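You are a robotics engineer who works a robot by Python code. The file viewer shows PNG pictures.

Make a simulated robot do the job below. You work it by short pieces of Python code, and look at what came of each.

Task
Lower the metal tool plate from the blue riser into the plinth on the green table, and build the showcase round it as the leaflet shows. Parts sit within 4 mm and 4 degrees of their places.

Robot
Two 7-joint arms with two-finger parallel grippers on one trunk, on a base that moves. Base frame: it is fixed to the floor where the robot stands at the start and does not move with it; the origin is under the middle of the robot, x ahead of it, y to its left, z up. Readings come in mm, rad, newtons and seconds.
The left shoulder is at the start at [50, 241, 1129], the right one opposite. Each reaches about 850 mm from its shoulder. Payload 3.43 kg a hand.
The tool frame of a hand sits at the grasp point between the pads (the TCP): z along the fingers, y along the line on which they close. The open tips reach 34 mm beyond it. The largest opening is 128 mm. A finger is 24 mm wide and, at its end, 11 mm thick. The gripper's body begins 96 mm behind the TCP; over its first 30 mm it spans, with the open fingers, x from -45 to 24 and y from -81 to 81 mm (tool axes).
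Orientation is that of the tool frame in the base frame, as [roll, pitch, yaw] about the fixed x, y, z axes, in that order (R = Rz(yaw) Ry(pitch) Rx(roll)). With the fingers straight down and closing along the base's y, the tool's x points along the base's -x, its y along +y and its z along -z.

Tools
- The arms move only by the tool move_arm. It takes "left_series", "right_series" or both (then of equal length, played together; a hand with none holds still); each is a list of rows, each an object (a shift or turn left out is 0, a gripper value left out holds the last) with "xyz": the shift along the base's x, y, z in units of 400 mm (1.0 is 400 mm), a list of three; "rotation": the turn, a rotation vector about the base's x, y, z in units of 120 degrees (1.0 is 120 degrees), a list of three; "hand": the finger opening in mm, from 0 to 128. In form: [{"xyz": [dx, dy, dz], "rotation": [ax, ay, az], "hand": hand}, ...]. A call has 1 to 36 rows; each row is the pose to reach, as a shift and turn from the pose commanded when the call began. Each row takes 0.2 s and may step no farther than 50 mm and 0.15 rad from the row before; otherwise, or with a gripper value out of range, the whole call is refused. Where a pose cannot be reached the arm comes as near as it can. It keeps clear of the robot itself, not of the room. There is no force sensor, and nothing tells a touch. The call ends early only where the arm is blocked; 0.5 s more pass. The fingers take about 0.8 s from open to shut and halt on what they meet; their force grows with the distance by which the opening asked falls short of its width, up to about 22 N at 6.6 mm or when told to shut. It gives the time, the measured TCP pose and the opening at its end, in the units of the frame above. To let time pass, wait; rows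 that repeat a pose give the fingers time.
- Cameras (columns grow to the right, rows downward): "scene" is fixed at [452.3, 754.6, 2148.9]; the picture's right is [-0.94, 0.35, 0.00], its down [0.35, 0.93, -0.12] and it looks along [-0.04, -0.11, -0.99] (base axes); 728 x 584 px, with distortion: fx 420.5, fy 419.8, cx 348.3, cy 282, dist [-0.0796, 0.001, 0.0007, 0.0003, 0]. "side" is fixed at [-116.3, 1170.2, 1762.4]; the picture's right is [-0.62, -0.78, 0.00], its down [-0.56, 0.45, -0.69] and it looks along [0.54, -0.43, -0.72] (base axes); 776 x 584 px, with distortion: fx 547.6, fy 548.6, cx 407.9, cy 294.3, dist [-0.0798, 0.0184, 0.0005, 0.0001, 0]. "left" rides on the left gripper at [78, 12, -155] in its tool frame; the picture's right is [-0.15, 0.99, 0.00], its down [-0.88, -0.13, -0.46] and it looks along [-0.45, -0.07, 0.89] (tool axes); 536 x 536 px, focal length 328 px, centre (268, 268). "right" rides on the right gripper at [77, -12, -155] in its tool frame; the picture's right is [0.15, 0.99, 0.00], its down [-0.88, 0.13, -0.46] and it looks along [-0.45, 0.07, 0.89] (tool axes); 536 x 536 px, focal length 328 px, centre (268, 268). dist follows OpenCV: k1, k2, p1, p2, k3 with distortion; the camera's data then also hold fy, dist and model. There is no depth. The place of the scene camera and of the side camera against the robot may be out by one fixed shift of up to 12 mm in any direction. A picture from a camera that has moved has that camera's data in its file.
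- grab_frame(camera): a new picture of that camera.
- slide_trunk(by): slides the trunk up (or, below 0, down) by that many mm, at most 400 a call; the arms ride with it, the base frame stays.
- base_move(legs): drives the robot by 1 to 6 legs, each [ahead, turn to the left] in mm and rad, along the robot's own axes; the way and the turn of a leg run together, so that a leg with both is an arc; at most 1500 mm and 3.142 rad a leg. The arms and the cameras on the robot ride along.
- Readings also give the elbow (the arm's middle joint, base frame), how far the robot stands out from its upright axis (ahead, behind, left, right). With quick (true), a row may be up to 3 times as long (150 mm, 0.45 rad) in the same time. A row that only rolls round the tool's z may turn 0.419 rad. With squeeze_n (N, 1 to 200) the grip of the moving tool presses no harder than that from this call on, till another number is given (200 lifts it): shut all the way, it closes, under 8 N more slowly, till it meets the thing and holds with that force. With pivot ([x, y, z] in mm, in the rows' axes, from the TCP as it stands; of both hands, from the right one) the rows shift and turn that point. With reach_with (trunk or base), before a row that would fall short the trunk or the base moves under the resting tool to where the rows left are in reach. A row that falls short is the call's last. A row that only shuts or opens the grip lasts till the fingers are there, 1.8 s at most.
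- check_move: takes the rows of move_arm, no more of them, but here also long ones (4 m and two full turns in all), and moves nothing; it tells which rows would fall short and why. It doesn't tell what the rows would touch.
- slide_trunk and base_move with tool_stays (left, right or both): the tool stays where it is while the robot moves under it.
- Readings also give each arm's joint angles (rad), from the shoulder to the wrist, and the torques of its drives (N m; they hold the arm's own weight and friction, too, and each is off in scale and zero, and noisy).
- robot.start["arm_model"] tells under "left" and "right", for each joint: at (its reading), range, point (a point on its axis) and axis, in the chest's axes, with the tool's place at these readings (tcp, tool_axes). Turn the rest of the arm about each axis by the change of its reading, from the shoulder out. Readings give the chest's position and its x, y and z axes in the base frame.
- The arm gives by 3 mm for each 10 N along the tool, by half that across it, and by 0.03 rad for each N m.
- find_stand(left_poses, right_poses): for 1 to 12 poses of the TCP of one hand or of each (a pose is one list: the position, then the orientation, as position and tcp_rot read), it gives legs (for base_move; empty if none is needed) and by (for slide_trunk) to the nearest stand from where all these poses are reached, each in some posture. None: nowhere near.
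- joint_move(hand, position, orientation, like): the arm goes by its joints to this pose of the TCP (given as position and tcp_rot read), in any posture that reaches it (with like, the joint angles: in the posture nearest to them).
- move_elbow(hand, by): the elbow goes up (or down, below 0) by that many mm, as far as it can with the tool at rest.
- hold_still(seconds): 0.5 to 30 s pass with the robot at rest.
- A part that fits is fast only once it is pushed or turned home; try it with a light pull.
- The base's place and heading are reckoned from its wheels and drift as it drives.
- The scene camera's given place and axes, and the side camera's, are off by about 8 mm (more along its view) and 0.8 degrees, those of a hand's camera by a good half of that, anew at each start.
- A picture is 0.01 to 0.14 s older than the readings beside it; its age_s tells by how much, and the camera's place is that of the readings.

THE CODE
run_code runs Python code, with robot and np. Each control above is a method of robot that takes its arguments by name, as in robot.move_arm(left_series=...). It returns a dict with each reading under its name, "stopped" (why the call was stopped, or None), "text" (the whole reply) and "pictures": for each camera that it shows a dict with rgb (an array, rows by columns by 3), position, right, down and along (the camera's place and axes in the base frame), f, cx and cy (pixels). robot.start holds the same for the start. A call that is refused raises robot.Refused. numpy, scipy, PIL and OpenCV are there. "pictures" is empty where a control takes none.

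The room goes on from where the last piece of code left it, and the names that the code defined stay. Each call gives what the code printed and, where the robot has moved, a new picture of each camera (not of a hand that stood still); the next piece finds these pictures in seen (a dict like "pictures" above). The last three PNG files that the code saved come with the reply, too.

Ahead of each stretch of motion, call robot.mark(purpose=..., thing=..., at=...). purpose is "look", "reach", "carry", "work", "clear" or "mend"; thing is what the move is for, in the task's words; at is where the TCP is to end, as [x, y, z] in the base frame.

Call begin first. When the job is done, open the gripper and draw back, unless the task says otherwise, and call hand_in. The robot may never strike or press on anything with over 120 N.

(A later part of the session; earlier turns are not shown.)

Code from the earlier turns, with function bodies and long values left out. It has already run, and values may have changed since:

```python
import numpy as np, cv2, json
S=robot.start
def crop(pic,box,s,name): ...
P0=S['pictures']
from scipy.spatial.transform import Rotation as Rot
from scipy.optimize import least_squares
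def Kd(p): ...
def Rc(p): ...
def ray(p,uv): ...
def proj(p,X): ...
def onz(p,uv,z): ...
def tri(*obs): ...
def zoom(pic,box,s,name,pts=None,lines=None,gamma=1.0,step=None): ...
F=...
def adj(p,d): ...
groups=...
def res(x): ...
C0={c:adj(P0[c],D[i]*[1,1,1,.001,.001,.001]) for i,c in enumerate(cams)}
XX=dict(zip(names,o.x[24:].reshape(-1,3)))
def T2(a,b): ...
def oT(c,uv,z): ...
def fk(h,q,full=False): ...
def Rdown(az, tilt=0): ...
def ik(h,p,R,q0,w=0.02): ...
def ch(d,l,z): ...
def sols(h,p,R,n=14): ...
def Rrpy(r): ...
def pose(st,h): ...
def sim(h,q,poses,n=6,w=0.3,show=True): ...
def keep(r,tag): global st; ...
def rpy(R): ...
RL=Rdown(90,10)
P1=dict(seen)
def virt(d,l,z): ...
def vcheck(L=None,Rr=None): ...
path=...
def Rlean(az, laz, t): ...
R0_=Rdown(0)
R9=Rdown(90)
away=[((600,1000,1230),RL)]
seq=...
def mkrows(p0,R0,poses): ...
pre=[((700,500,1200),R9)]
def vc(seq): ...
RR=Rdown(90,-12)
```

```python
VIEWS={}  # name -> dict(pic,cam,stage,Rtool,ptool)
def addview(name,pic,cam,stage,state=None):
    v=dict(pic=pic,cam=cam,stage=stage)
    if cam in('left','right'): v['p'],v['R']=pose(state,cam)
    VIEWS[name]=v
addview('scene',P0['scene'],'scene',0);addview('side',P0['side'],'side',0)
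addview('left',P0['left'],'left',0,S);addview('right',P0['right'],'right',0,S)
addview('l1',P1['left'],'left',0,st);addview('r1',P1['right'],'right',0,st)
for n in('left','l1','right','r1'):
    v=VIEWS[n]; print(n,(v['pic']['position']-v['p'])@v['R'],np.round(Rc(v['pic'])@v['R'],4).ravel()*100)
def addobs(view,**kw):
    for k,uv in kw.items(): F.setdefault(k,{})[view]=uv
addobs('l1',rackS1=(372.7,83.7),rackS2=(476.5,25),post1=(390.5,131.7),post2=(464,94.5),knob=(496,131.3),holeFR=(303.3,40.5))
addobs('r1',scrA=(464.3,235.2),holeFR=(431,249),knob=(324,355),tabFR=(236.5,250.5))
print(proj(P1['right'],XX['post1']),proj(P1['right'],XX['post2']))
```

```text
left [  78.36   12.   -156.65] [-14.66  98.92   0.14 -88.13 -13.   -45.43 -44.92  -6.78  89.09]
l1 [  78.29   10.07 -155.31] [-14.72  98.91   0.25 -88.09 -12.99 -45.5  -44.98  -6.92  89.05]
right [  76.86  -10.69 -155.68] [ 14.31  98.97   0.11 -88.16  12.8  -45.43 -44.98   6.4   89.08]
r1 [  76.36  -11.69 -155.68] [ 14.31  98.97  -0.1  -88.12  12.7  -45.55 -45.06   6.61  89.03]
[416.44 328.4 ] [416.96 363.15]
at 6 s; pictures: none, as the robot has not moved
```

```python
from scipy.sparse import lil_matrix
addobs('r1',post2=(419.8,365.3))
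CAMS=['scene','side','left','right']
def camof(v,D,dv=None,drift=None):
    # corrected camera in the true (stage 0) frame; D: offset in camera axes
    p=v['pic'];M=Rc(p);d=D.copy()
    if dv is not None: d=d+dv
    pos=np.array(p['position'])+M.T@d[:3]
    Rn=Rot.from_rotvec(d[3:]*1e-3).as_matrix().T@M
    if drift is not None:
        Rz=Rot.from_euler('z',drift[2]*1e-3).as_matrix(); c=np.array([0,700,0.])
        pos=Rz@(pos-c)+c+[drift[0],drift[1],0]; Rn=Rn@Rz.T
    q={k:p[k] for k in p if k!='rgb'}; q['rgb']=p['rgb']
    q['position']=pos;q['right'],q['down'],q['along']=Rn
    return q
def fproj(q,X):
    Xc=(np.atleast_2d(X)-q['position'])@np.array([q['right'],q['down'],q['along']]).T
    x=Xc[:,0]/Xc[:,2];y=Xc[:,1]/Xc[:,2]
    if 'dist' in q:
        k1,k2,p1,p2,k3=q['dist'];r2=x*x+y*y;f=1+k1*r2+k2*r2*r2+k3*r2**3
        x,y=x*f+2*p1*x*y+p2*(r2+2*x*x),y*f+p1*(r2+2*y*y)+2*p2*x*y
    return np.c_[q['f']*x+q['cx'],q.get('fy',q['f'])*y+q['cy']]
BA=dict(D=np.zeros((4,6)),dv={},drift=np.zeros(3),X=dict(XX))
def runBA(verbose=True,extra=None):
    nm=[k for k in F if len(F[k])>=2]
    hv=[n for n in VIEWS if VIEWS[n]['cam'] in('left','right') and any(n in F[k] for k in nm)]
    vs=[n for n in VIEWS if any(n in F[k] for k in nm)]
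    for k in nm:
        if k not in BA['X']: BA['X'][k]=tri(*[(getcam(n,True),uv) for n,uv in F[k].items()])[0]
    ob={n:([i for i,k in enumerate(nm) if n in F[k]],np.array([F[k][n] for k in nm if n in F[k]],float)) for n in vs}
    gi=[[nm.index(k) for k in g if k in nm] for g in groups]
    n0=27+6*len(hv)
    def res(x):
        D=x[:24].reshape(4,6);dr=x[24:27];dv=x[27:n0].reshape(-1,6);X=x[n0:].reshape(-1,3);r=[]
        for n in vs:
            v=VIEWS[n];q=camof(v,D[CAMS.index(v['cam'])],dv[hv.index(n)] if n in hv else None,dr if v['stage']==1 and n in hv else None)
            r.append(((fproj(q,X[ob[n][0]])-ob[n][1])/0.45).ravel())
        r.append((D[:2]/[7,7,9,8,8,8]).ravel());r.append((D[2:]/[2.7,2.7,2.7,4.7,4.7,4.7]).ravel())
        r.append(dr/[30,30,50]);r.append((dv/[.6,.6,.6,1.3,1.3,1.3]).ravel())
        for g in gi:
            if len(g)>1: z=X[g,2];r.append((z-z.mean())/0.4)
        if extra: r.append(extra(dict(zip(nm,X))))
        return np.concatenate(r)
    x0=np.r_[BA['D'].ravel(),BA['drift'],np.ravel([BA['dv'].get(n,np.zeros(6)) for n in hv]),np.ravel([BA['X'][k] for k in nm])]
    o=least_squares(res,x0,loss='soft_l1',f_scale=1.5,max_nfev=25)
    x=o.x;BA['D']=x[:24].reshape(4,6);BA['drift']=x[24:27];BA['dv']=dict(zip(hv,x[27:n0].reshape(-1,6)));BA['X'].update(zip(nm,x[n0:].reshape(-1,3)))
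    sdv=np.sqrt(np.diag(np.linalg.inv(o.jac.T@o.jac)));BA['sd']=dict(zip(nm,sdv[n0:].reshape(-1,3)))
    if verbose:
        print('cost',o.cost,'n',len(o.fun)-len(x));print(BA['D']);print('sd',sdv[12:24]);print('drift',BA['drift'],sdv[24:27])
        for n in vs:
            e=fproj(getcam(n,True),np.array([BA['X'][nm[i]] for i in ob[n][0]]))-ob[n][1]
            bad=[(nm[i],np.round(q,1).tolist()) for i,q in zip(ob[n][0],e) if np.linalg.norm(q)>1.3]
            print(n,len(e),round(float(np.sqrt((e**2).mean())),2),BA['dv'].get(n,''),bad)
def getcam(n,true=True):
    v=VIEWS[n];h=v['cam'] in('left','right')
    return camof(v,BA['D'][CAMS.index(v['cam'])],BA['dv'].get(n),BA['drift'] if (h and v['stage']==1) else None)
runBA()
X=BA['X'];v=X['holeFL']-X['holeFR']+X['holeBL']-X['holeBR']; th=np.arctan2(v[1],v[0])-np.pi/2; print(np.degrees(th))
RT=Rot.from_euler('z',th).as_matrix()
for k in ['holeFR','holeFL','holeBR','holeBL','post1','post4','knob','tabFR','plS1','plS2','plS4','longR','longL']: print(k,X[k]@RT,BA['sd'][k])
```

```text
cost 31.141854669172208 n 115
[[ 10.89   0.55  -1.51   7.53   3.41   1.61]
 [ -1.43   0.21 -13.93   2.56   5.93  -0.63]
 [  0.14   4.71  -0.35   0.68  -2.5   -6.21]
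 [  1.05   0.43   6.73  -3.37  -1.1    4.07]]
sd [1.6  2.25 2.19 2.9  3.08 3.5  2.3  2.19 3.13 3.61 3.62 3.5 ]
drift [-0.  0.  0.] [30. 30. 50.]
scene 38 0.23  []
side 37 0.21  []
left 9 0.14 [-0.01 -0.04  0.05  0.07 -0.03 -0.25] []
right 3 0.4 [-0.    0.3  -0.01 -0.75 -0.02  1.05] []
l1 6 0.21 [ 0.01  0.2  -0.07 -0.02 -0.16 -0.11] []
r1 5 0.28 [ 0.06 -0.28  0.18  0.48 -0.06 -0.7 ] []
20.06336334023143
holeFR [531.7  168.91 833.61] [1.41 1.23 4.37]
holeFL [530.95 532.24 833.74] [1.76 2.57 4.35]
holeBR [695.17 168.16 833.74] [2.32 1.83 4.37]
holeBL [695.92 533.18 833.82] [2.27 3.15 4.37]
post1 [ 564.32   74.63 1015.4 ] [1.68 1.46 3.65]
post4 [ 775.39   74.96 1015.3 ] [2.91 2.24 3.66]
knob [738.71 -67.94 849.61] [3.17 2.08 4.87]
tabFR [ 471.03 -203.82  800.92] [2.33 2.71 5.27]
plS1 [ 819.02  622.2  1085.29] [2.86 3.78 3.76]
plS2 [ 819.74  892.44 1085.34] [3.22 5.12 3.76]
plS4 [ 827.02  869.16 1144.04] [3.22 4.98 3.63]
longR [605.05 583.88 994.51] [2.12 3.04 3.8 ]
longL [603.91 926.55 994.42] [2.95 4.76 3.8 ]
at 6 s; pictures: none, as the robot has not moved
```

```python
h0=st['robot x, y, heading'][2]-th
phi=np.radians(80);r1=40;r3=90
lat=r1*(np.cos(h0)-np.cos(phi))+r3*(1-np.cos(phi)); s=(650-lat)/np.sin(phi)
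dep=r1*(np.sin(phi)-np.sin(h0))+r3*np.sin(phi)+s*np.cos(phi); print(dep,s)
legs=[[float(r1*(phi-h0)),float(phi-h0)],[float(s),0.],[float(r3*phi),float(-phi)]]
robot.mark(purpose='reach',thing='metal tool plate',at=list(map(float,RT@[dep+380,920,1215])))
keep(robot.base_move(legs=legs),'drive'); print(st['text']); print(np.r_[st['robot x, y, heading'][:2],0]@RT, st['pictures'].keys())
```

```text
237.76588111230026 553.3814489181514
clock: 16.9
left_position: [210.3, 1055.9, 1213.1]
left_tcp_rot: [-3.139, 0.176, 1.971]
left_gripper_width: 128.2
left_joint angles: [2.236, 1.072, -1.667, 1.833, 2.147, -1.819, -0.698]
left_joint torques: [8.75, -4.13, 5.06, -2.17, 0.06, 0.29, -0.09]
left_elbow: [-64.4, 1194.2, 1326.9]
right_position: [245.1, 782.6, 1260.6]
right_tcp_rot: [-3.141, 0.0, -2.74]
right_gripper_width: 128.2
right_joint angles: [2.025, 0.147, -1.15, 1.642, -1.042, 1.974, -1.435]
right_joint torques: [11.2, 2.06, 6.6, -3.0, 0.04, -0.03, 0.05]
right_elbow: [371.3, 539.0, 1369.1]
trunk travel left (down, up): [-398.0, 3.0]
robot x, y, heading: [-28.9, 660.0, 0.4]
stands out: [460.0, 280.0, 568.0, 328.0]
chest position: [-33.1, 659.5, 1226.9]
chest axes: [[0.9202, 0.3915, 0.0002], [-0.3915, 0.9202, -0.0002], [-0.0003, 0.0001, 1.0]]
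[199.27 629.86   0.  ] dict_keys([])
at 17 s; pictures: scene, right, left, side
```

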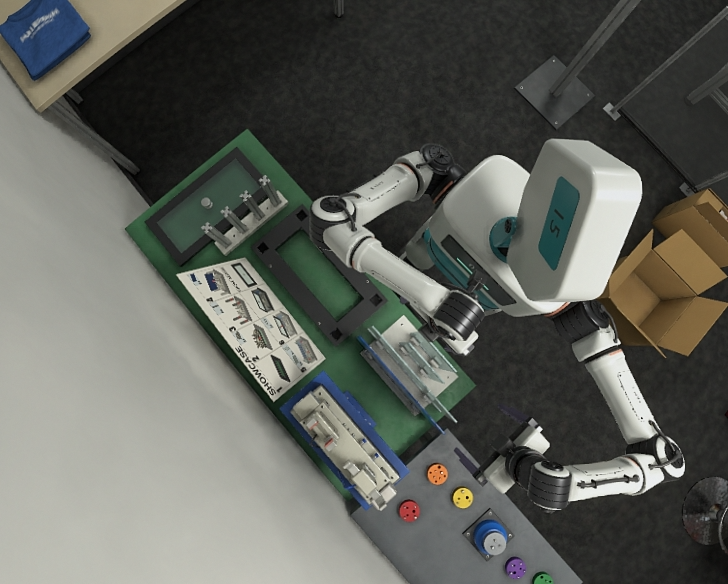

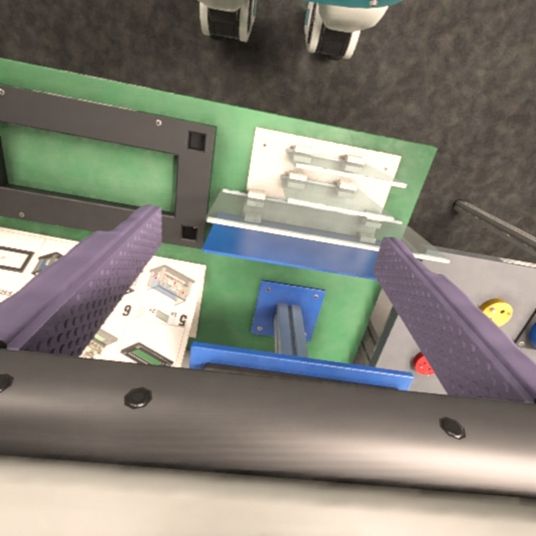

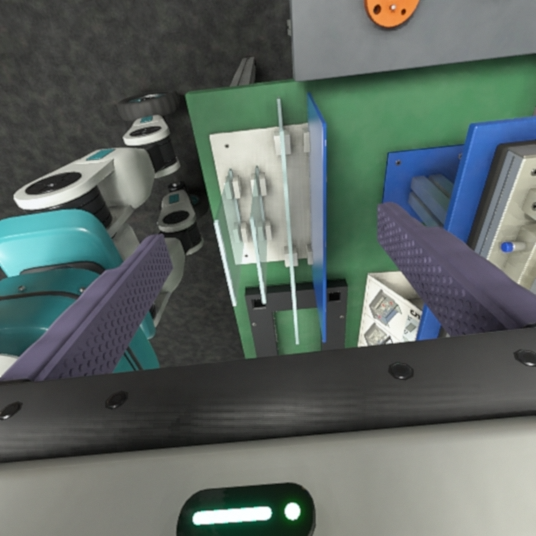

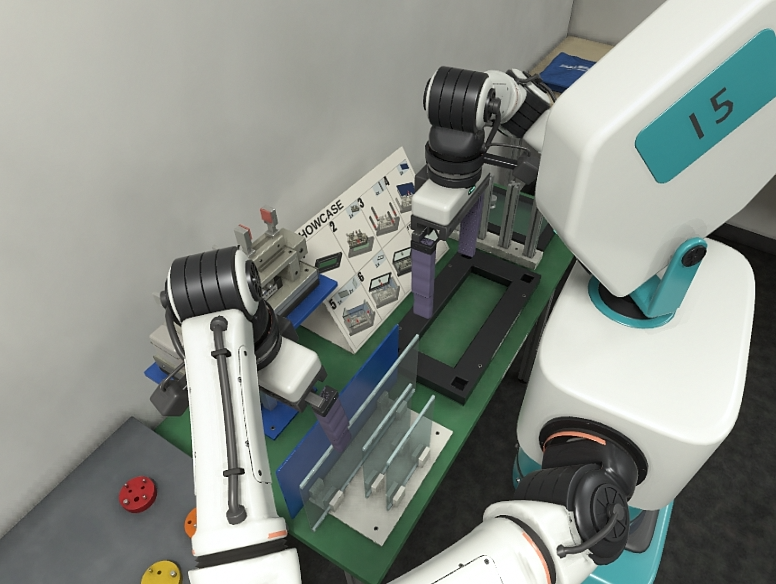

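```python
P2=dict(seen); addview('l2',P2['left'],'left',1,st);addview('r2',P2['right'],'right',1,st)
def pred(n,keys=None):
    q=getcam(n);o={}
    for k in (keys or BA['X']):
        if (BA['X'][k]-q['position'])@q['along']>10:
            uv=fproj(q,BA['X'][k])[0]
            if 0<uv[0]<q['rgb'].shape[1] and 0<uv[1]<q['rgb'].shape[0]: o[k]=uv.round(1)
    return o
print(pred('r2'));print(pred('l2'))
zoom(P2['right'],(0,70,270,260),4.5,'a.png',gamma=.8)
zoom(P2['right'],(190,110,460,380),4.5,'b.png')
zoom(P2['left'],(170,70,420,360),4,'c.png',gamma=.9)
```

```text
{'scrA': array([  3.4, 104.9]), 'scrB': array([157.9, 136.4]), 'scrC': array([ 22.2, 223.4]), 'scrD': array([153.7, 246. ]), 'holeFL': array([194.8, 154.2]), 'holeBL': array([187.3, 243.3]), 'pr1': array([262.1, 158.7]), 'pr2': array([381., 183.]), 'riserS1': array([265.4, 298.9]), 'riserS2': array([312.5, 306.6]), 'plS1': array([204.5, 402.6]), 'plS2': array([385.1, 427.2]), 'plS3': array([214. , 447.3]), 'plS4': array([380.6, 467.7]), 'plS5': array([366.9, 491.6]), 'blueR': array([198.2, 264.5]), 'blueL': array([427.4, 303.7]), 'longR': array([204.4, 235.8]), 'longL': array([440.2, 277.5]), 'sh1R': array([283.2, 218.2]), 'sh1L': array([385.4, 236.9]), 'sh2R': array([291.2, 184.6]), 'sh2L': array([398.4, 204.8]), 'riserFR': array([187.4, 356.5]), 'riserFL': array([404.1, 390.7]), 'riserBL': array([372.8, 448.9]), 'orange': array([437.4, 323. ])}
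{'scrA': array([272.3, 383.6]), 'scrB': array([263.5, 322.6]), 'scrC': array([345.8, 378.3]), 'scrD': array([351.1, 315.8]), 'holeFR': array([279.9, 395.5]), 'holeFL': array([268.2, 302.3]), 'holeBR': array([337.7, 391.7]), 'holeBL': array([344.5, 295.9]), 'rackS1': array([304.3, 409.8]), 'rackS2': array([351.1, 406.5]), 'pr1': array([257.6, 254.1]), 'pr2': array([242.7, 143. ]), 'tabFR': array([269.8, 445.9]), 'tabBR': array([420.3, 436.2]), 'riserS1': array([403.7, 217.6]), 'riserS2': array([413.5, 162.6]), 'plS1': array([476.5, 364.2]), 'plS3': array([515.6, 393.5]), 'blueR': array([338.3, 341.7]), 'blueL': array([351. , 122.8]), 'longR': array([311.3, 342.2]), 'longL': array([306.7, 127.9]), 'sh1R': array([280.5, 300.7]), 'sh1L': array([272.2, 216.6]), 'sh2R': array([250.5, 303. ]), 'sh2L': array([235.4, 219.5]), 'post1': array([298.5, 479.7]), 'post2': array([326.1, 478.2]), 'post3': array([353.4, 476.3]), 'post4': array([381.4, 474.8]), 'knob': array([349.4, 436.7]), 'riserFR': array([429. , 356.5]), 'riserFL': array([507.6, 128.1])}
at 17 s; pictures: a.png, b.png, c.png
```

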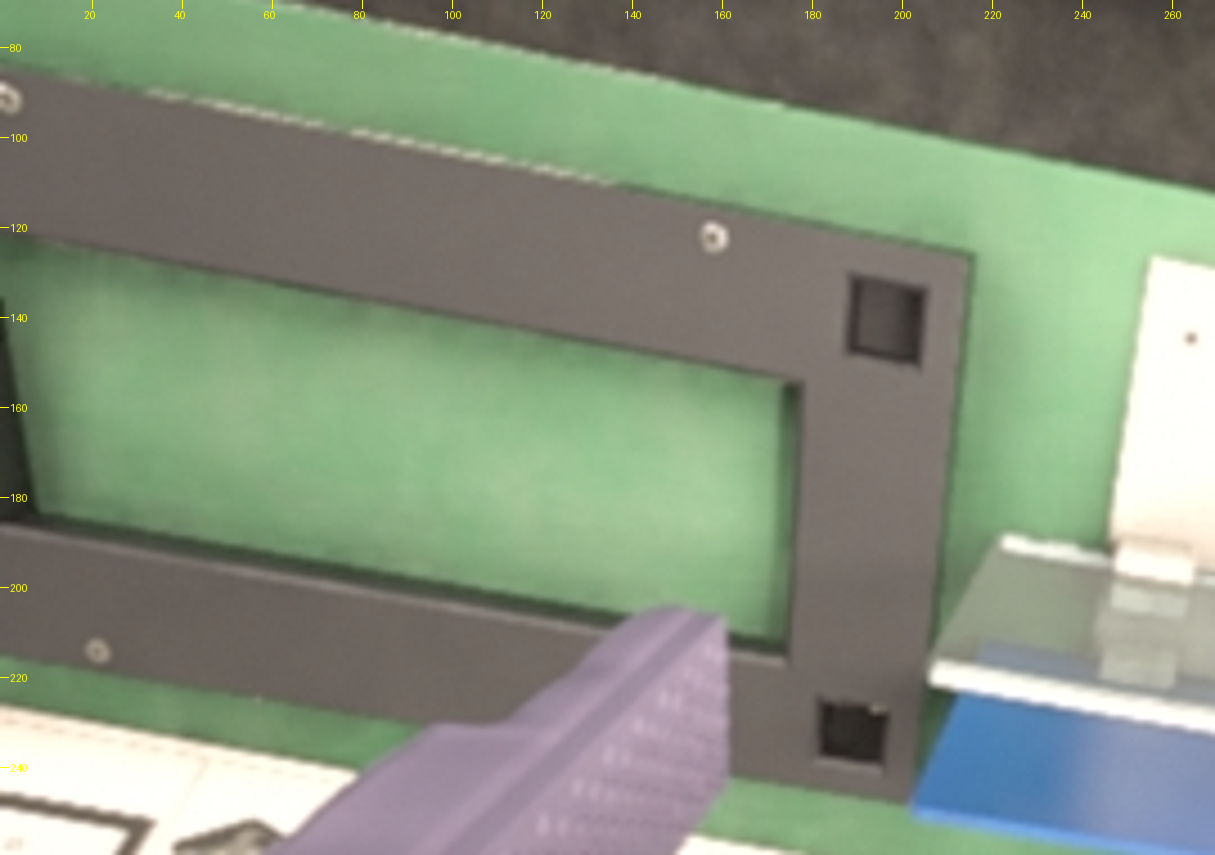

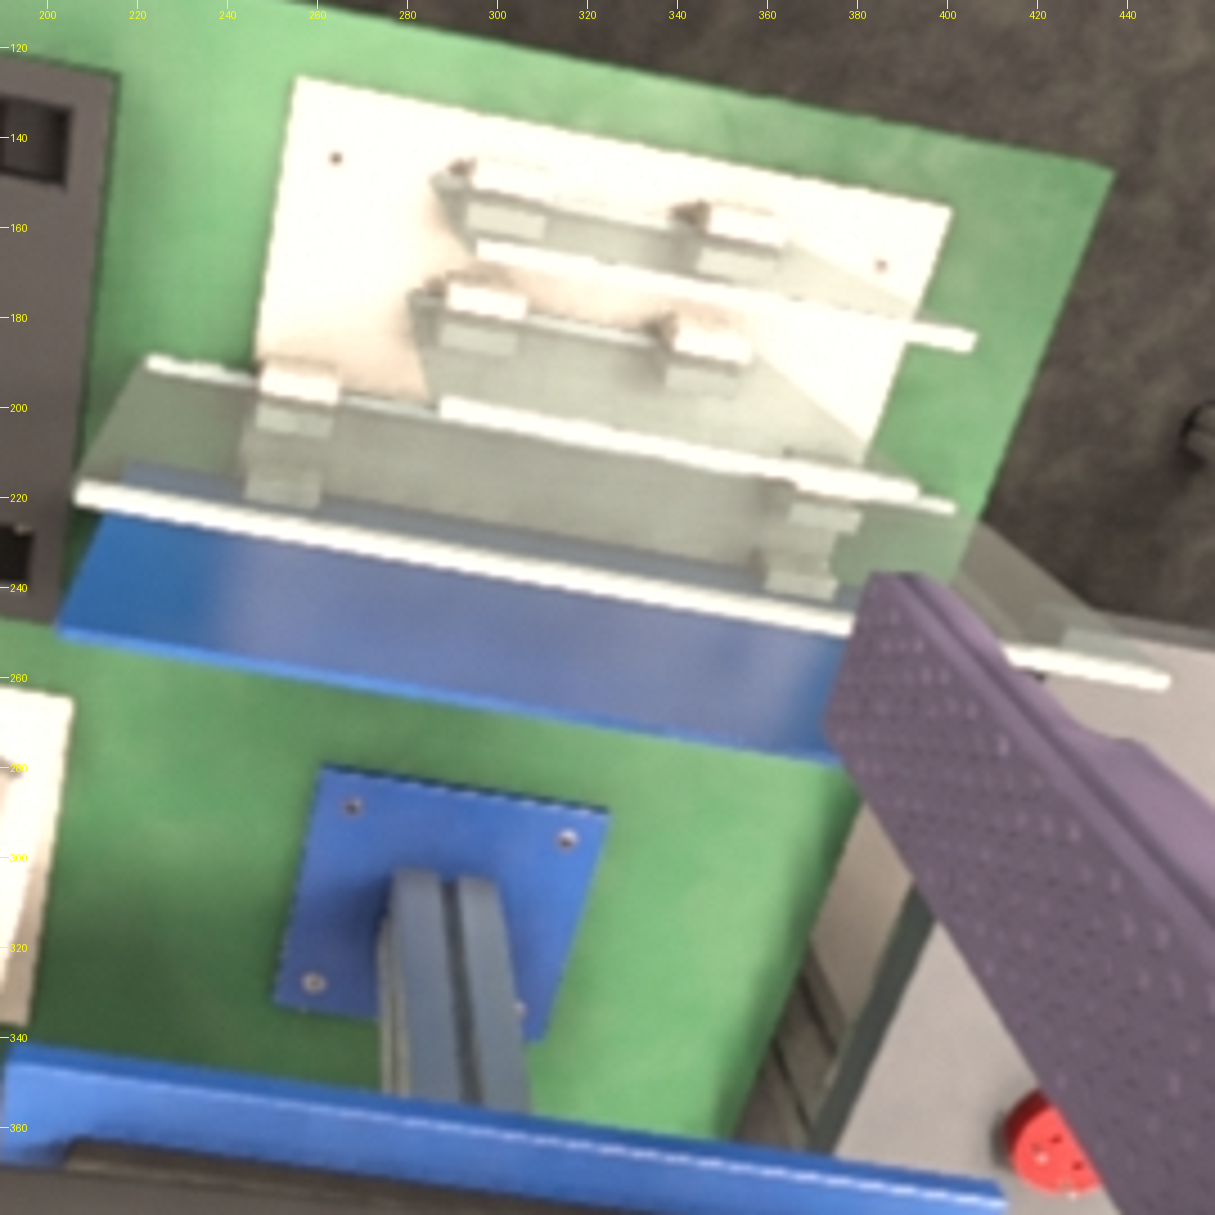

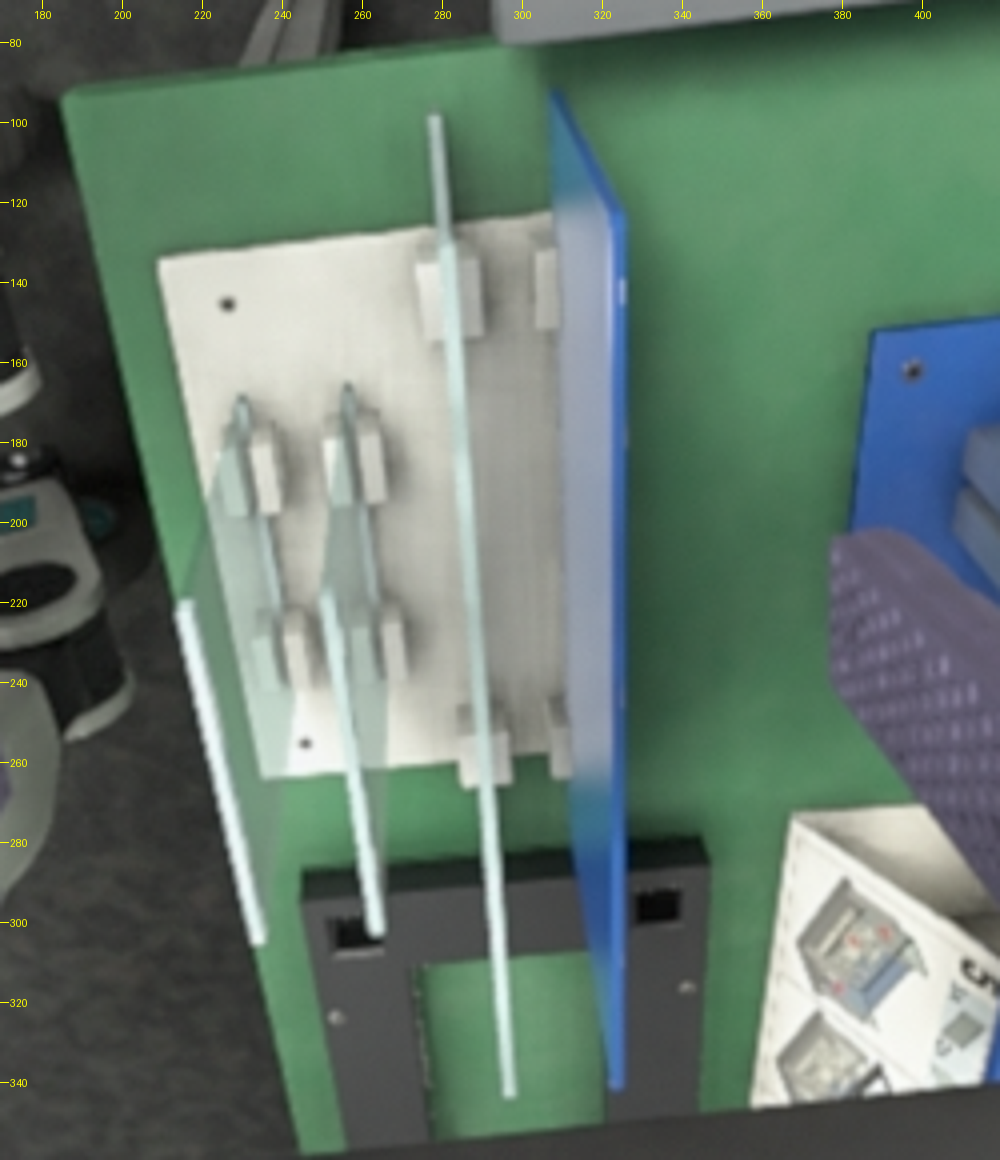

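```python
addobs('r2',scrB=(158,122.2),scrC=(21.2,214),holeFL=(196.4,140.5),holeBL=(189,232.8),pr1=(264.1,144.6),pr2=(385.3,168.4),riserS1=(267.7,288.6),riserS2=(315.5,296),
  blueR=(202.5,250),longR=(206.3,219.2),longL=(449,261),sh1R=(287.5,199.7),sh1L=(393.2,218.7),sh2R=(295.3,164.7),sh2L=(406,185.5))
addobs('l2',scrB=(253.5,323.6),scrD=(341.3,316),holeBL=(333.9,296),pr1=(245.8,255.3),pr2=(226.3,145.4),riserS2=(397.6,162),blueR=(323.7,342),blueL=(324,123),longR=(297,343.7),sh1R=(263.6,303.2),sh1L=(251.3,217),sh2R=(234,305.5),sh2L=(215.5,219.7))
runBA()
X=BA['X'];v=X['holeFL']-X['holeFR']+X['holeBL']-X['holeBR']; th=np.arctan2(v[1],v[0])-np.pi/2; print(np.degrees(th))
RT=Rot.from_euler('z',th).as_matrix()
for k in ['holeFR','holeFL','holeBR','holeBL','post1','post4','knob','tabFR','plS1','plS2','plS4','longR','longL','blueR','blueL','sh1R','sh1L','sh2R','sh2L']: print(k,X[k]@RT,BA['sd'][k])
def odo2true(p,dr=None):
    dr=BA['drift'] if dr is None else dr
    Rz=Rot.from_euler('z',dr[2]*1e-3).as_matrix(); c=np.array([0,700,0.]); return Rz@(np.array(p)-c)+c+[dr[0],dr[1],0]
print('chest',odo2true(st['chest position'])@RT,'base',odo2true(np.r_[st['robot x, y, heading'][:2],0])@RT,np.degrees(0.402+BA['drift'][2]*1e-3-th))
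```

```text
cost 50.08262179601694 n 171
[[ 13.12   0.71  -0.42   7.82   1.66   2.13]
 [ -2.37   0.19 -12.15   2.82   7.    -1.05]
 [ -0.42   6.04   0.07   3.08  -1.52  -5.63]
 [  0.52   1.21   6.52  -2.16   0.57   5.49]]
sd [1.38 2.07 2.09 2.15 2.59 3.02 1.97 1.91 2.45 2.53 2.49 3.16]
drift [ 22.35   9.91 -10.81] [2.62 4.09 2.55]
scene 38 0.28  []
side 37 0.25  []
left 9 0.16 [ 0.03  0.03 -0.05 -0.19  0.07 -0.21] []
right 3 0.38 [-0.07  0.25  0.02 -0.63 -0.25  0.86] []
l1 6 0.19 [-0.03  0.06 -0.09  0.09 -0.36 -0.22] []
r1 5 0.37 [-0.04 -0.32  0.24  0.52 -0.43 -0.91] []
l2 13 0.36 [-0.02  0.07  0.14  0.32  0.17  0.09] []
r2 15 0.19 [ 0.14  0.12 -0.08 -0.06  0.77  0.38] []
19.98441822953804
holeFR [531.44 169.82 834.32] [1.31 1.11 3.98]
holeFL [530.59 533.06 834.39] [1.65 2.27 3.97]
holeBR [694.6  169.26 834.42] [2.12 1.64 3.98]
holeBL [695.45 533.95 834.46] [2.04 2.69 3.97]
post1 [ 563.82   75.33 1015.73] [1.56 1.36 3.43]
post4 [ 774.86   76.22 1015.63] [2.65 2.12 3.44]
knob [738.7  -66.8  849.95] [2.83 1.94 4.35]
tabFR [ 471.03 -202.84  801.49] [2.14 2.35 4.58]
plS1 [ 817.59  623.21 1085.66] [2.66 3.41 3.44]
plS2 [ 817.91  892.93 1085.71] [3.07 4.53 3.44]
plS4 [ 825.17  869.78 1144.34] [3.04 4.44 3.27]
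longR [603.69 583.9  995.66] [1.85 2.73 3.34]
longL [602.57 926.78 995.62] [2.77 4.17 3.35]
blueR [648.78 582.12 995.65] [1.96 2.82 3.34]
blueL [648.01 927.66 995.54] [2.81 4.26 3.35]
sh1R [558.38 683.8  995.71] [2.03 3.05 3.34]
sh1L [558.09 827.09 995.4 ] [2.44 3.64 3.34]
sh2R [513.69 684.11 995.79] [2.01 2.96 3.34]
sh2L [513.15 827.59 995.35] [2.45 3.58 3.34]
chest [ 218.39  633.27 1226.9 ] base [222.5  632.26   0.  ] 2.42905103008811
at 17 s; pictures: none, as the robot has not moved
```

```python
robot.mark(purpose='reach',thing='metal tool plate',at=list(map(float,np.array(st['left_position'])+42*np.array([.92,.39,0]))))
keep(robot.base_move(legs=[[42.,0.]]),'drive2'); print(st['text'])
print('chest',odo2true(st['chest position'])@RT)
```

```text
clock: 18.4
left_position: [248.6, 1071.7, 1215.3]
left_tcp_rot: [-3.139, 0.178, 1.971]
left_gripper_width: 128.2
left_joint angles: [2.236, 1.072, -1.667, 1.833, 2.147, -1.819, -0.698]
left_joint torques: [8.86, -4.96, 4.82, -2.66, 0.05, 0.2, -0.05]
left_elbow: [-25.8, 1211.5, 1325.6]
right_position: [284.6, 798.1, 1261.4]
right_tcp_rot: [-3.141, 0.0, -2.74]
right_gripper_width: 128.2
right_joint angles: [2.025, 0.147, -1.15, 1.644, -1.042, 1.974, -1.435]
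right_joint torques: [10.66, 2.35, 6.7, -2.78, 0.05, -0.08, 0.07]
right_elbow: [408.9, 554.4, 1368.9]
trunk travel left (down, up): [-398.0, 3.0]
robot x, y, heading: [2.2, 677.6, 0.399]
stands out: [461.0, 280.0, 568.0, 329.0]
chest position: [4.8, 675.2, 1226.8]
chest axes: [[0.9203, 0.3912, 0.0001], [-0.3912, 0.9203, 0.0], [-0.0001, -0.0001, 1.0]]
chest [ 259.39  634.63 1226.8 ]
at 18 s; pictures: scene, right, left, side
```

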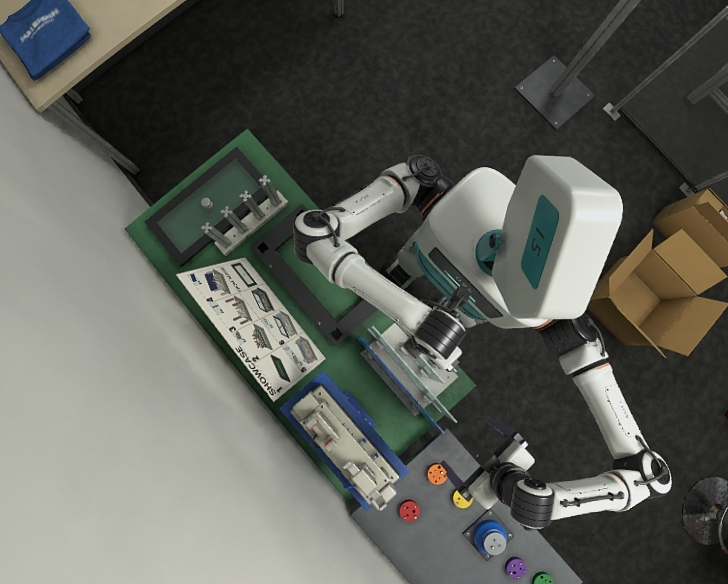

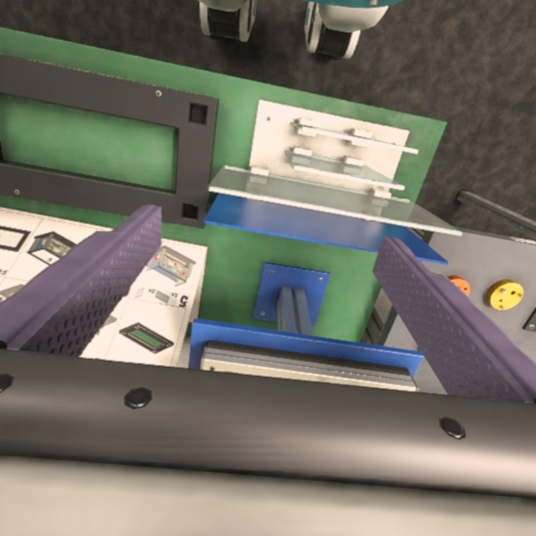

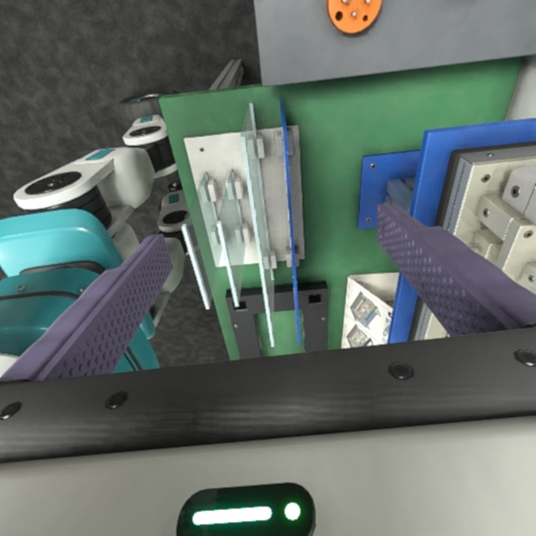

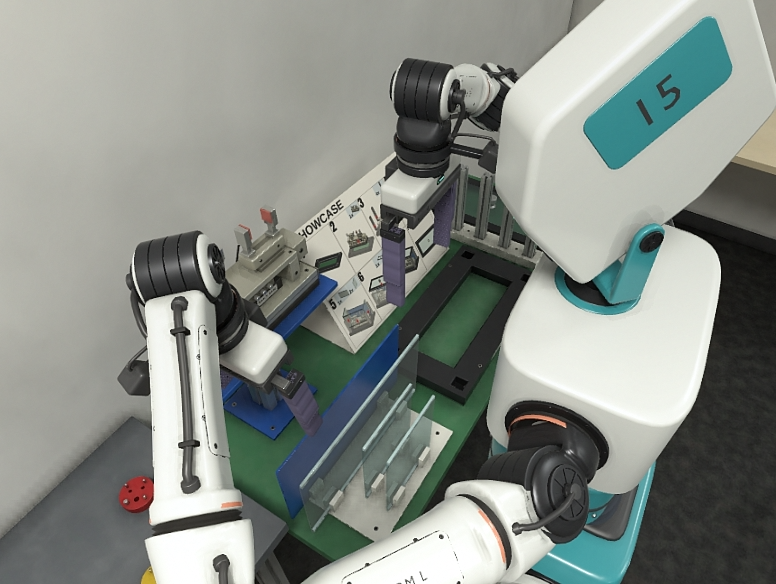

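```python
P3=dict(seen); addview('l3',P3['left'],'left',2,st);addview('r3',P3['right'],'right',2,st)
# working frame W (table axes) tied to the odometry frame as it is now; it stays fixed from here on
Rz=Rot.from_euler('z',BA['drift'][2]*1e-3).as_matrix()
WR=RT.T@Rz; Wt=RT.T@odo2true([0,0,0])
def o2w(p,R=None): return (WR@np.array(p)+Wt) if R is None else (WR@np.array(p)+Wt,WR@R)
def w2o(p,R=None): return WR.T@(np.array(p)-Wt) if R is None else (WR.T@(np.array(p)-Wt),WR.T@R)
def meas(h,s=None): return o2w(*pose(s or st,h))
CMD={h:meas(h) for h in('left','right')}
GRIP={'left':128.,'right':128.}
from scipy.spatial.transform import Slerp
from scipy.ndimage import gaussian_filter1d
def plan(ways,v=35.,w=0.12,rnd=25.,nmin=2,ease=True):
    # ways: {hand:[(p,R,grip or None),...]} equal lengths; returns {hand:[(p,R,grip)]}
    hs=list(ways);n=len(ways[hs[0]]);K={}
    for h in hs:
        P=[CMD[h][0]]+[np.array(a[0],float) for a in ways[h]];Rs=[CMD[h][1]]+[a[1] for a in ways[h]];G=[GRIP[h]]
        for a in ways[h]: G.append(a[2] if len(a)>2 and a[2] is not None else G[-1])
        K[h]=(np.array(P),Rot.from_matrix(np.array(Rs)),np.array(G,float))
    seg=np.max([np.maximum(np.linalg.norm(np.diff(K[h][0],axis=0),axis=1)/v,(K[h][1][1:]*K[h][1][:-1].inv()).magnitude()/w) for h in hs],axis=0)+1e-6
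    T=np.r_[0,np.cumsum(seg)];tt=np.linspace(0,T[-1],1001)
    N=max(nmin,int(np.ceil(T[-1]+(1.5 if ease else 0))))
    u=np.arange(1,N+1)/N
    if ease and N>=4:
        sp=np.minimum(1,np.minimum(np.arange(N)+1,N-np.arange(N))/2.2);u=np.cumsum(sp)/sp.sum()
    out={}
    for h in hs:
        P,Rs,G=K[h];D=np.stack([np.interp(tt,T,P[:,i]) for i in range(3)],1)
        if rnd>0 and n>1:
            sg=min(rnd/v/T[-1]*1000,150);E=np.r_[2*D[0]-D[:0:-1],D,2*D[-1]-D[-2::-1]];D=gaussian_filter1d(E,sg,axis=0)[1000:2001]
        sl=Slerp(T,Rs);ts=np.clip(u*T[-1],0,T[-1])
        out[h]=[(np.array([np.interp(t,tt,D[:,i]) for i in range(3)]),sl(t).as_matrix(),float(np.interp(t,T,G))) for t in ts]
        out[h][-1]=(P[-1],Rs[-1].as_matrix(),G[-1])
    return out
def torows(pl):
    kw={}
    for h,L in pl.items():
        ch_=any(abs(a[2]-GRIP[h])>1e-6 for a in L)
        kw[h+'_series']=mkrows(*w2o(*CMD[h]),[(*w2o(a[0],a[1]),a[2] if ch_ else None) for a in L])
    return kw
def report(hs=('left','right')):
    for h in hs:
        p,R=meas(h);print(h,'p',p,'err',p-CMD[h][0],'rot mrad',1e3*Rot.from_matrix(R@CMD[h][1].T).as_rotvec(),'grip',st[h+'_gripper_width'],'q',np.array(st[h+'_joint angles']),'tq',np.array(st[h+'_joint torques']))
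    print('chest',o2w(st['chest position']),'clock',st['clock'])
def run(pl,tag='',check=True,**opt):
    kw=torows(pl)
    if check:
        c=robot.check_move(**kw)
        if 'every row is in reach' not in c['text']: print('NOT MOVED:',c['text']); return None
    r=keep(robot.move_arm(**kw,**opt),tag)
    for h,L in pl.items(): CMD[h]=(L[-1][0],L[-1][1]);GRIP[h]=L[-1][2]
    extra=[k for k in r if k not in S and k!='pictures']
    if extra: print({k:r[k] for k in extra})
    report(list(pl)); return r
def go(tag='',v=35.,w=0.12,rnd=25.,nmin=2,opt={},**ways): return run(plan(ways,v,w,rnd,nmin),tag,**opt)
def mark(purpose,thing,p): robot.mark(purpose=purpose,thing=thing,at=list(map(float,w2o(p))))
report()
RL=Rdown(90,10);RR=Rdown(90,-12)
mark('reach','metal tool plate',(853,893,1145))
r=go('pre1',left=[((735,915,1212),RL,100)],right=[((725,612,1222),RR,100)])
print(r['pictures'].keys())
```

```text
left p [ 627.13  919.97 1215.3 ] err [0. 0. 0.] rot mrad [0. 0. 0.] grip 128.2 q [ 2.24  1.07 -1.67  1.83  2.15 -1.82 -0.7 ] tq [ 8.86 -4.96  4.82 -2.66  0.05  0.2  -0.05]
right p [ 564.54  651.2  1261.4 ] err [0. 0. 0.] rot mrad [0. 0. 0.] grip 128.2 q [ 2.02  0.15 -1.15  1.64 -1.04  1.97 -1.44] tq [10.66  2.35  6.7  -2.78  0.05 -0.08  0.07]
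chest [ 259.39  634.63 1226.8 ] clock 18.4
{"left joints allow a turn about the tool's z of": [2.094, -4.189], "right joints allow a turn about the tool's z of": [4.014, -2.618]}
left p [ 735.09  915.6  1209.7 ] err [ 0.09  0.6  -2.3 ] rot mrad [ 2.54 -1.56  4.87] grip 99.8 q [ 2.11  0.81 -1.7   1.4   2.05 -1.79 -0.94] tq [12.49 -2.8   5.44 -1.8   0.06  0.2  -0.06]
right p [ 725.85  612.24 1222.5 ] err [0.85 0.24 0.5 ] rot mrad [ 1.56  0.58 -1.28] grip 100.0 q [ 2.15  0.38 -1.68  1.4  -0.96  1.58 -0.47] tq [12.7   0.71  7.   -3.4   0.17 -0.21  0.01]
chest [ 259.41  634.4  1226.1 ] clock 22.2
dict_keys([])
at 22 s; pictures: scene, right, left, side
```

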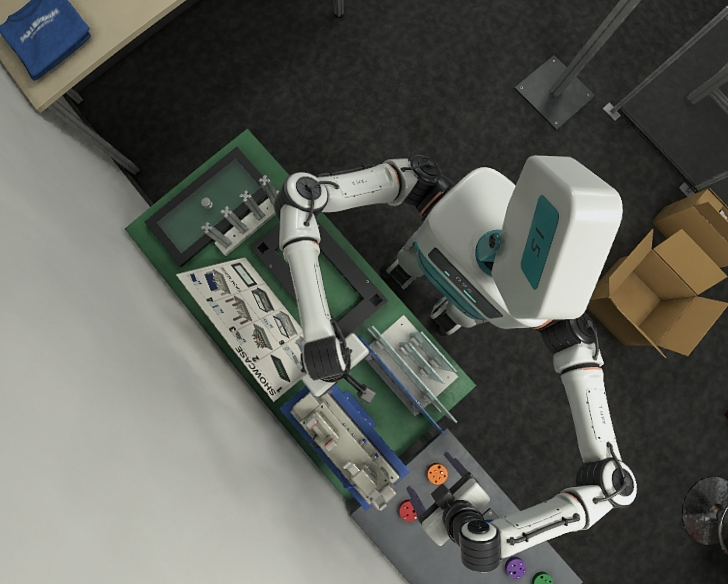

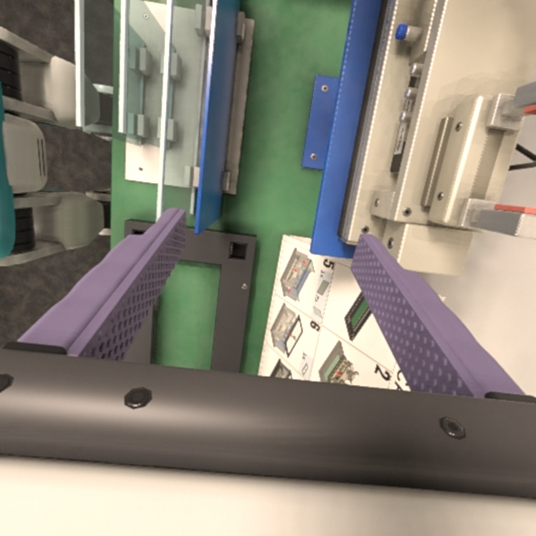

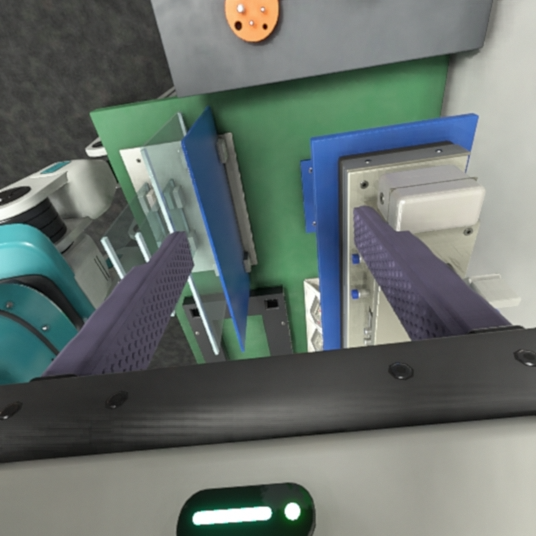

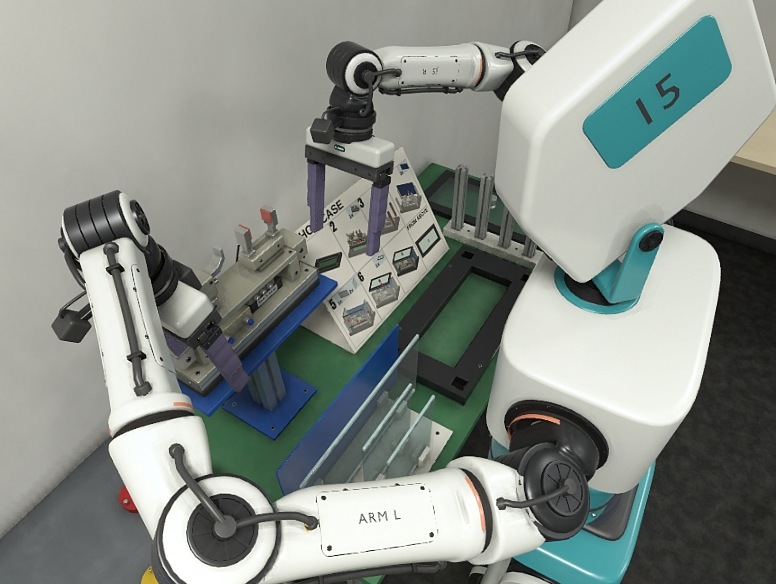

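```python
P4=dict(seen); addview('l4',P4['left'],'left',2,st);addview('r4',P4['right'],'right',2,st)
def getcam(n,true=True):
    v=VIEWS[n];h=v['cam'] in('left','right')
    return camof(v,BA['D'][CAMS.index(v['cam'])],BA['dv'].get(n),BA['drift'] if (h and v['stage']>=1) else None)
for n in('r4','l4','r3','l3'): print(n,{k:tuple(v.tolist()) for k,v in pred(n).items()})
zoom(P4['right'],(290,70,536,300),5,'a.png',pts=pred('r4').values())
zoom(P4['left'],(290,100,536,330),5,'b.png',pts=pred('l4').values())
zoom(P4['right'],(220,225,420,400),6,'c.png',pts=pred('r4').values())
```

```text
r4 {'scrA': (124.3, 390.5), 'scrB': (127.6, 270.3), 'scrC': (228.8, 400.5), 'scrD': (242.8, 284.1), 'holeFR': (132.4, 418.0), 'holeFL': (138.6, 236.1), 'holeBR': (215.6, 425.9), 'holeBL': (236.8, 248.2), 'rackS1': (165.2, 457.5), 'rackS2': (233.1, 462.9), 'pr1': (139.1, 166.2), 'pr2': (144.3, 12.7), 'riserS1': (312.1, 153.9), 'riserS2': (323.3, 84.5), 'plS1': (363.2, 227.2), 'plS3': (405.6, 208.9), 'blueR': (194.0, 231.6), 'longR': (155.5, 225.1), 'sh1R': (117.9, 128.5), 'sh2R': (75.5, 121.9), 'knob': (224.7, 524.8), 'riserFR': (308.7, 250.6)}
l4 {'scrA': (219.4, 391.3), 'scrB': (195.7, 332.0), 'scrC': (291.9, 383.9), 'scrD': (281.5, 322.2), 'holeFR': (230.0, 402.8), 'holeFL': (195.4, 311.9), 'holeBR': (287.0, 397.3), 'holeBL': (270.0, 302.9), 'rackS1': (258.6, 416.1), 'rackS2': (305.0, 411.5), 'pr1': (177.0, 265.4), 'pr2': (136.5, 159.1), 'tabFR': (235.5, 452.4), 'tabBR': (385.8, 438.9), 'riserS1': (312.9, 223.4), 'riserS2': (309.3, 169.3), 'plS1': (355.7, 371.2), 'plS2': (363.0, 182.0), 'plS3': (375.1, 401.3), 'plS4': (391.2, 239.5), 'plS5': (467.9, 229.5), 'blueR': (241.2, 350.7), 'blueL': (179.5, 140.1), 'longR': (214.7, 352.9), 'longL': (138.2, 147.3), 'sh1R': (169.9, 314.0), 'sh1L':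 (133.7, 232.9), 'sh2R': (141.3, 317.3), 'sh2L': (99.2, 237.1), 'post1': (245.0, 487.2), 'post2': (272.3, 485.1), 'post3': (299.4, 482.6), 'post4': (327.3, 480.4), 'knob': (308.7, 441.6), 'riserFR': (323.4, 363.6), 'riserFL': (310.4, 140.3), 'riserBL': (476.0, 113.3), 'orange': (247.9, 7.4)}
r3 {'scrB': (158.3, 94.5), 'scrC': (17.0, 192.5), 'scrD': (155.0, 215.7), 'holeFL': (197.5, 114.1), 'holeBL': (190.1, 212.5), 'pr1': (267.8, 119.8), 'pr2': (392.5, 145.0), 'riserS1': (271.0, 272.4), 'riserS2': (320.0, 280.3), 'plS1': (211.4, 369.6), 'plS2': (403.4, 395.5), 'plS3': (222.8, 413.4), 'plS4': (401.2, 435.0), 'plS5': (385.8, 462.6), 'blueR': (204.1, 222.7), 'blueL': (447.0, 264.1), 'longR': (208.9, 189.7), 'longL': (460.7, 234.7), 'sh1R': (293.4, 168.3), 'sh1L': (403.3, 189.2), 'sh2R': (302.0, 129.9), 'sh2L': (417.4, 152.8), 'riserFR': (192.4, 322.3), 'riserFL': (422.3, 357.9), 'riserBL': (388.1, 423.5), 'orange': (453.0, 292.8)}
l3 {'scrA': (249.3, 386.1), 'scrB': (235.2, 325.6), 'scrC': (322.4, 380.4), 'scrD': (322.0, 318.2), 'holeFR': (258.0, 397.9), 'holeFL': (238.1, 305.3), 'holeBR': (315.4, 393.8), 'holeBL': (313.8, 298.4), 'rackS1': (283.9, 412.0), 'rackS2': (330.5, 408.5), 'pr1': (224.8, 257.8), 'pr2': (200.6, 148.7), 'tabFR': (253.5, 448.1), 'tabBR': (403.8, 437.7), 'riserS1': (366.8, 220.2), 'riserS2': (371.6, 165.8), 'plS1': (426.6, 366.7), 'plS2': (486.3, 176.7), 'plS3': (457.6, 396.0), 'plS4': (529.0, 233.5), 'blueR': (298.2, 344.4), 'blueL': (283.0, 129.1), 'longR': (271.4, 345.9), 'longL': (240.2, 134.7), 'sh1R': (235.3, 305.2), 'sh1L': (216.8, 221.6), 'sh2R': (206.0, 307.6), 'sh2L': (181.3, 224.7), 'post1': (274.5, 482.1), 'post2': (302.0, 480.5), 'post3': (329.2, 478.4), 'post4': (357.1, 476.8), 'knob': (330.7, 438.6), 'riserFR': (385.3, 359.0), 'riserFL':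 (429.1, 133.7)}
at 22 s; pictures: a.png, b.png, c.png
```

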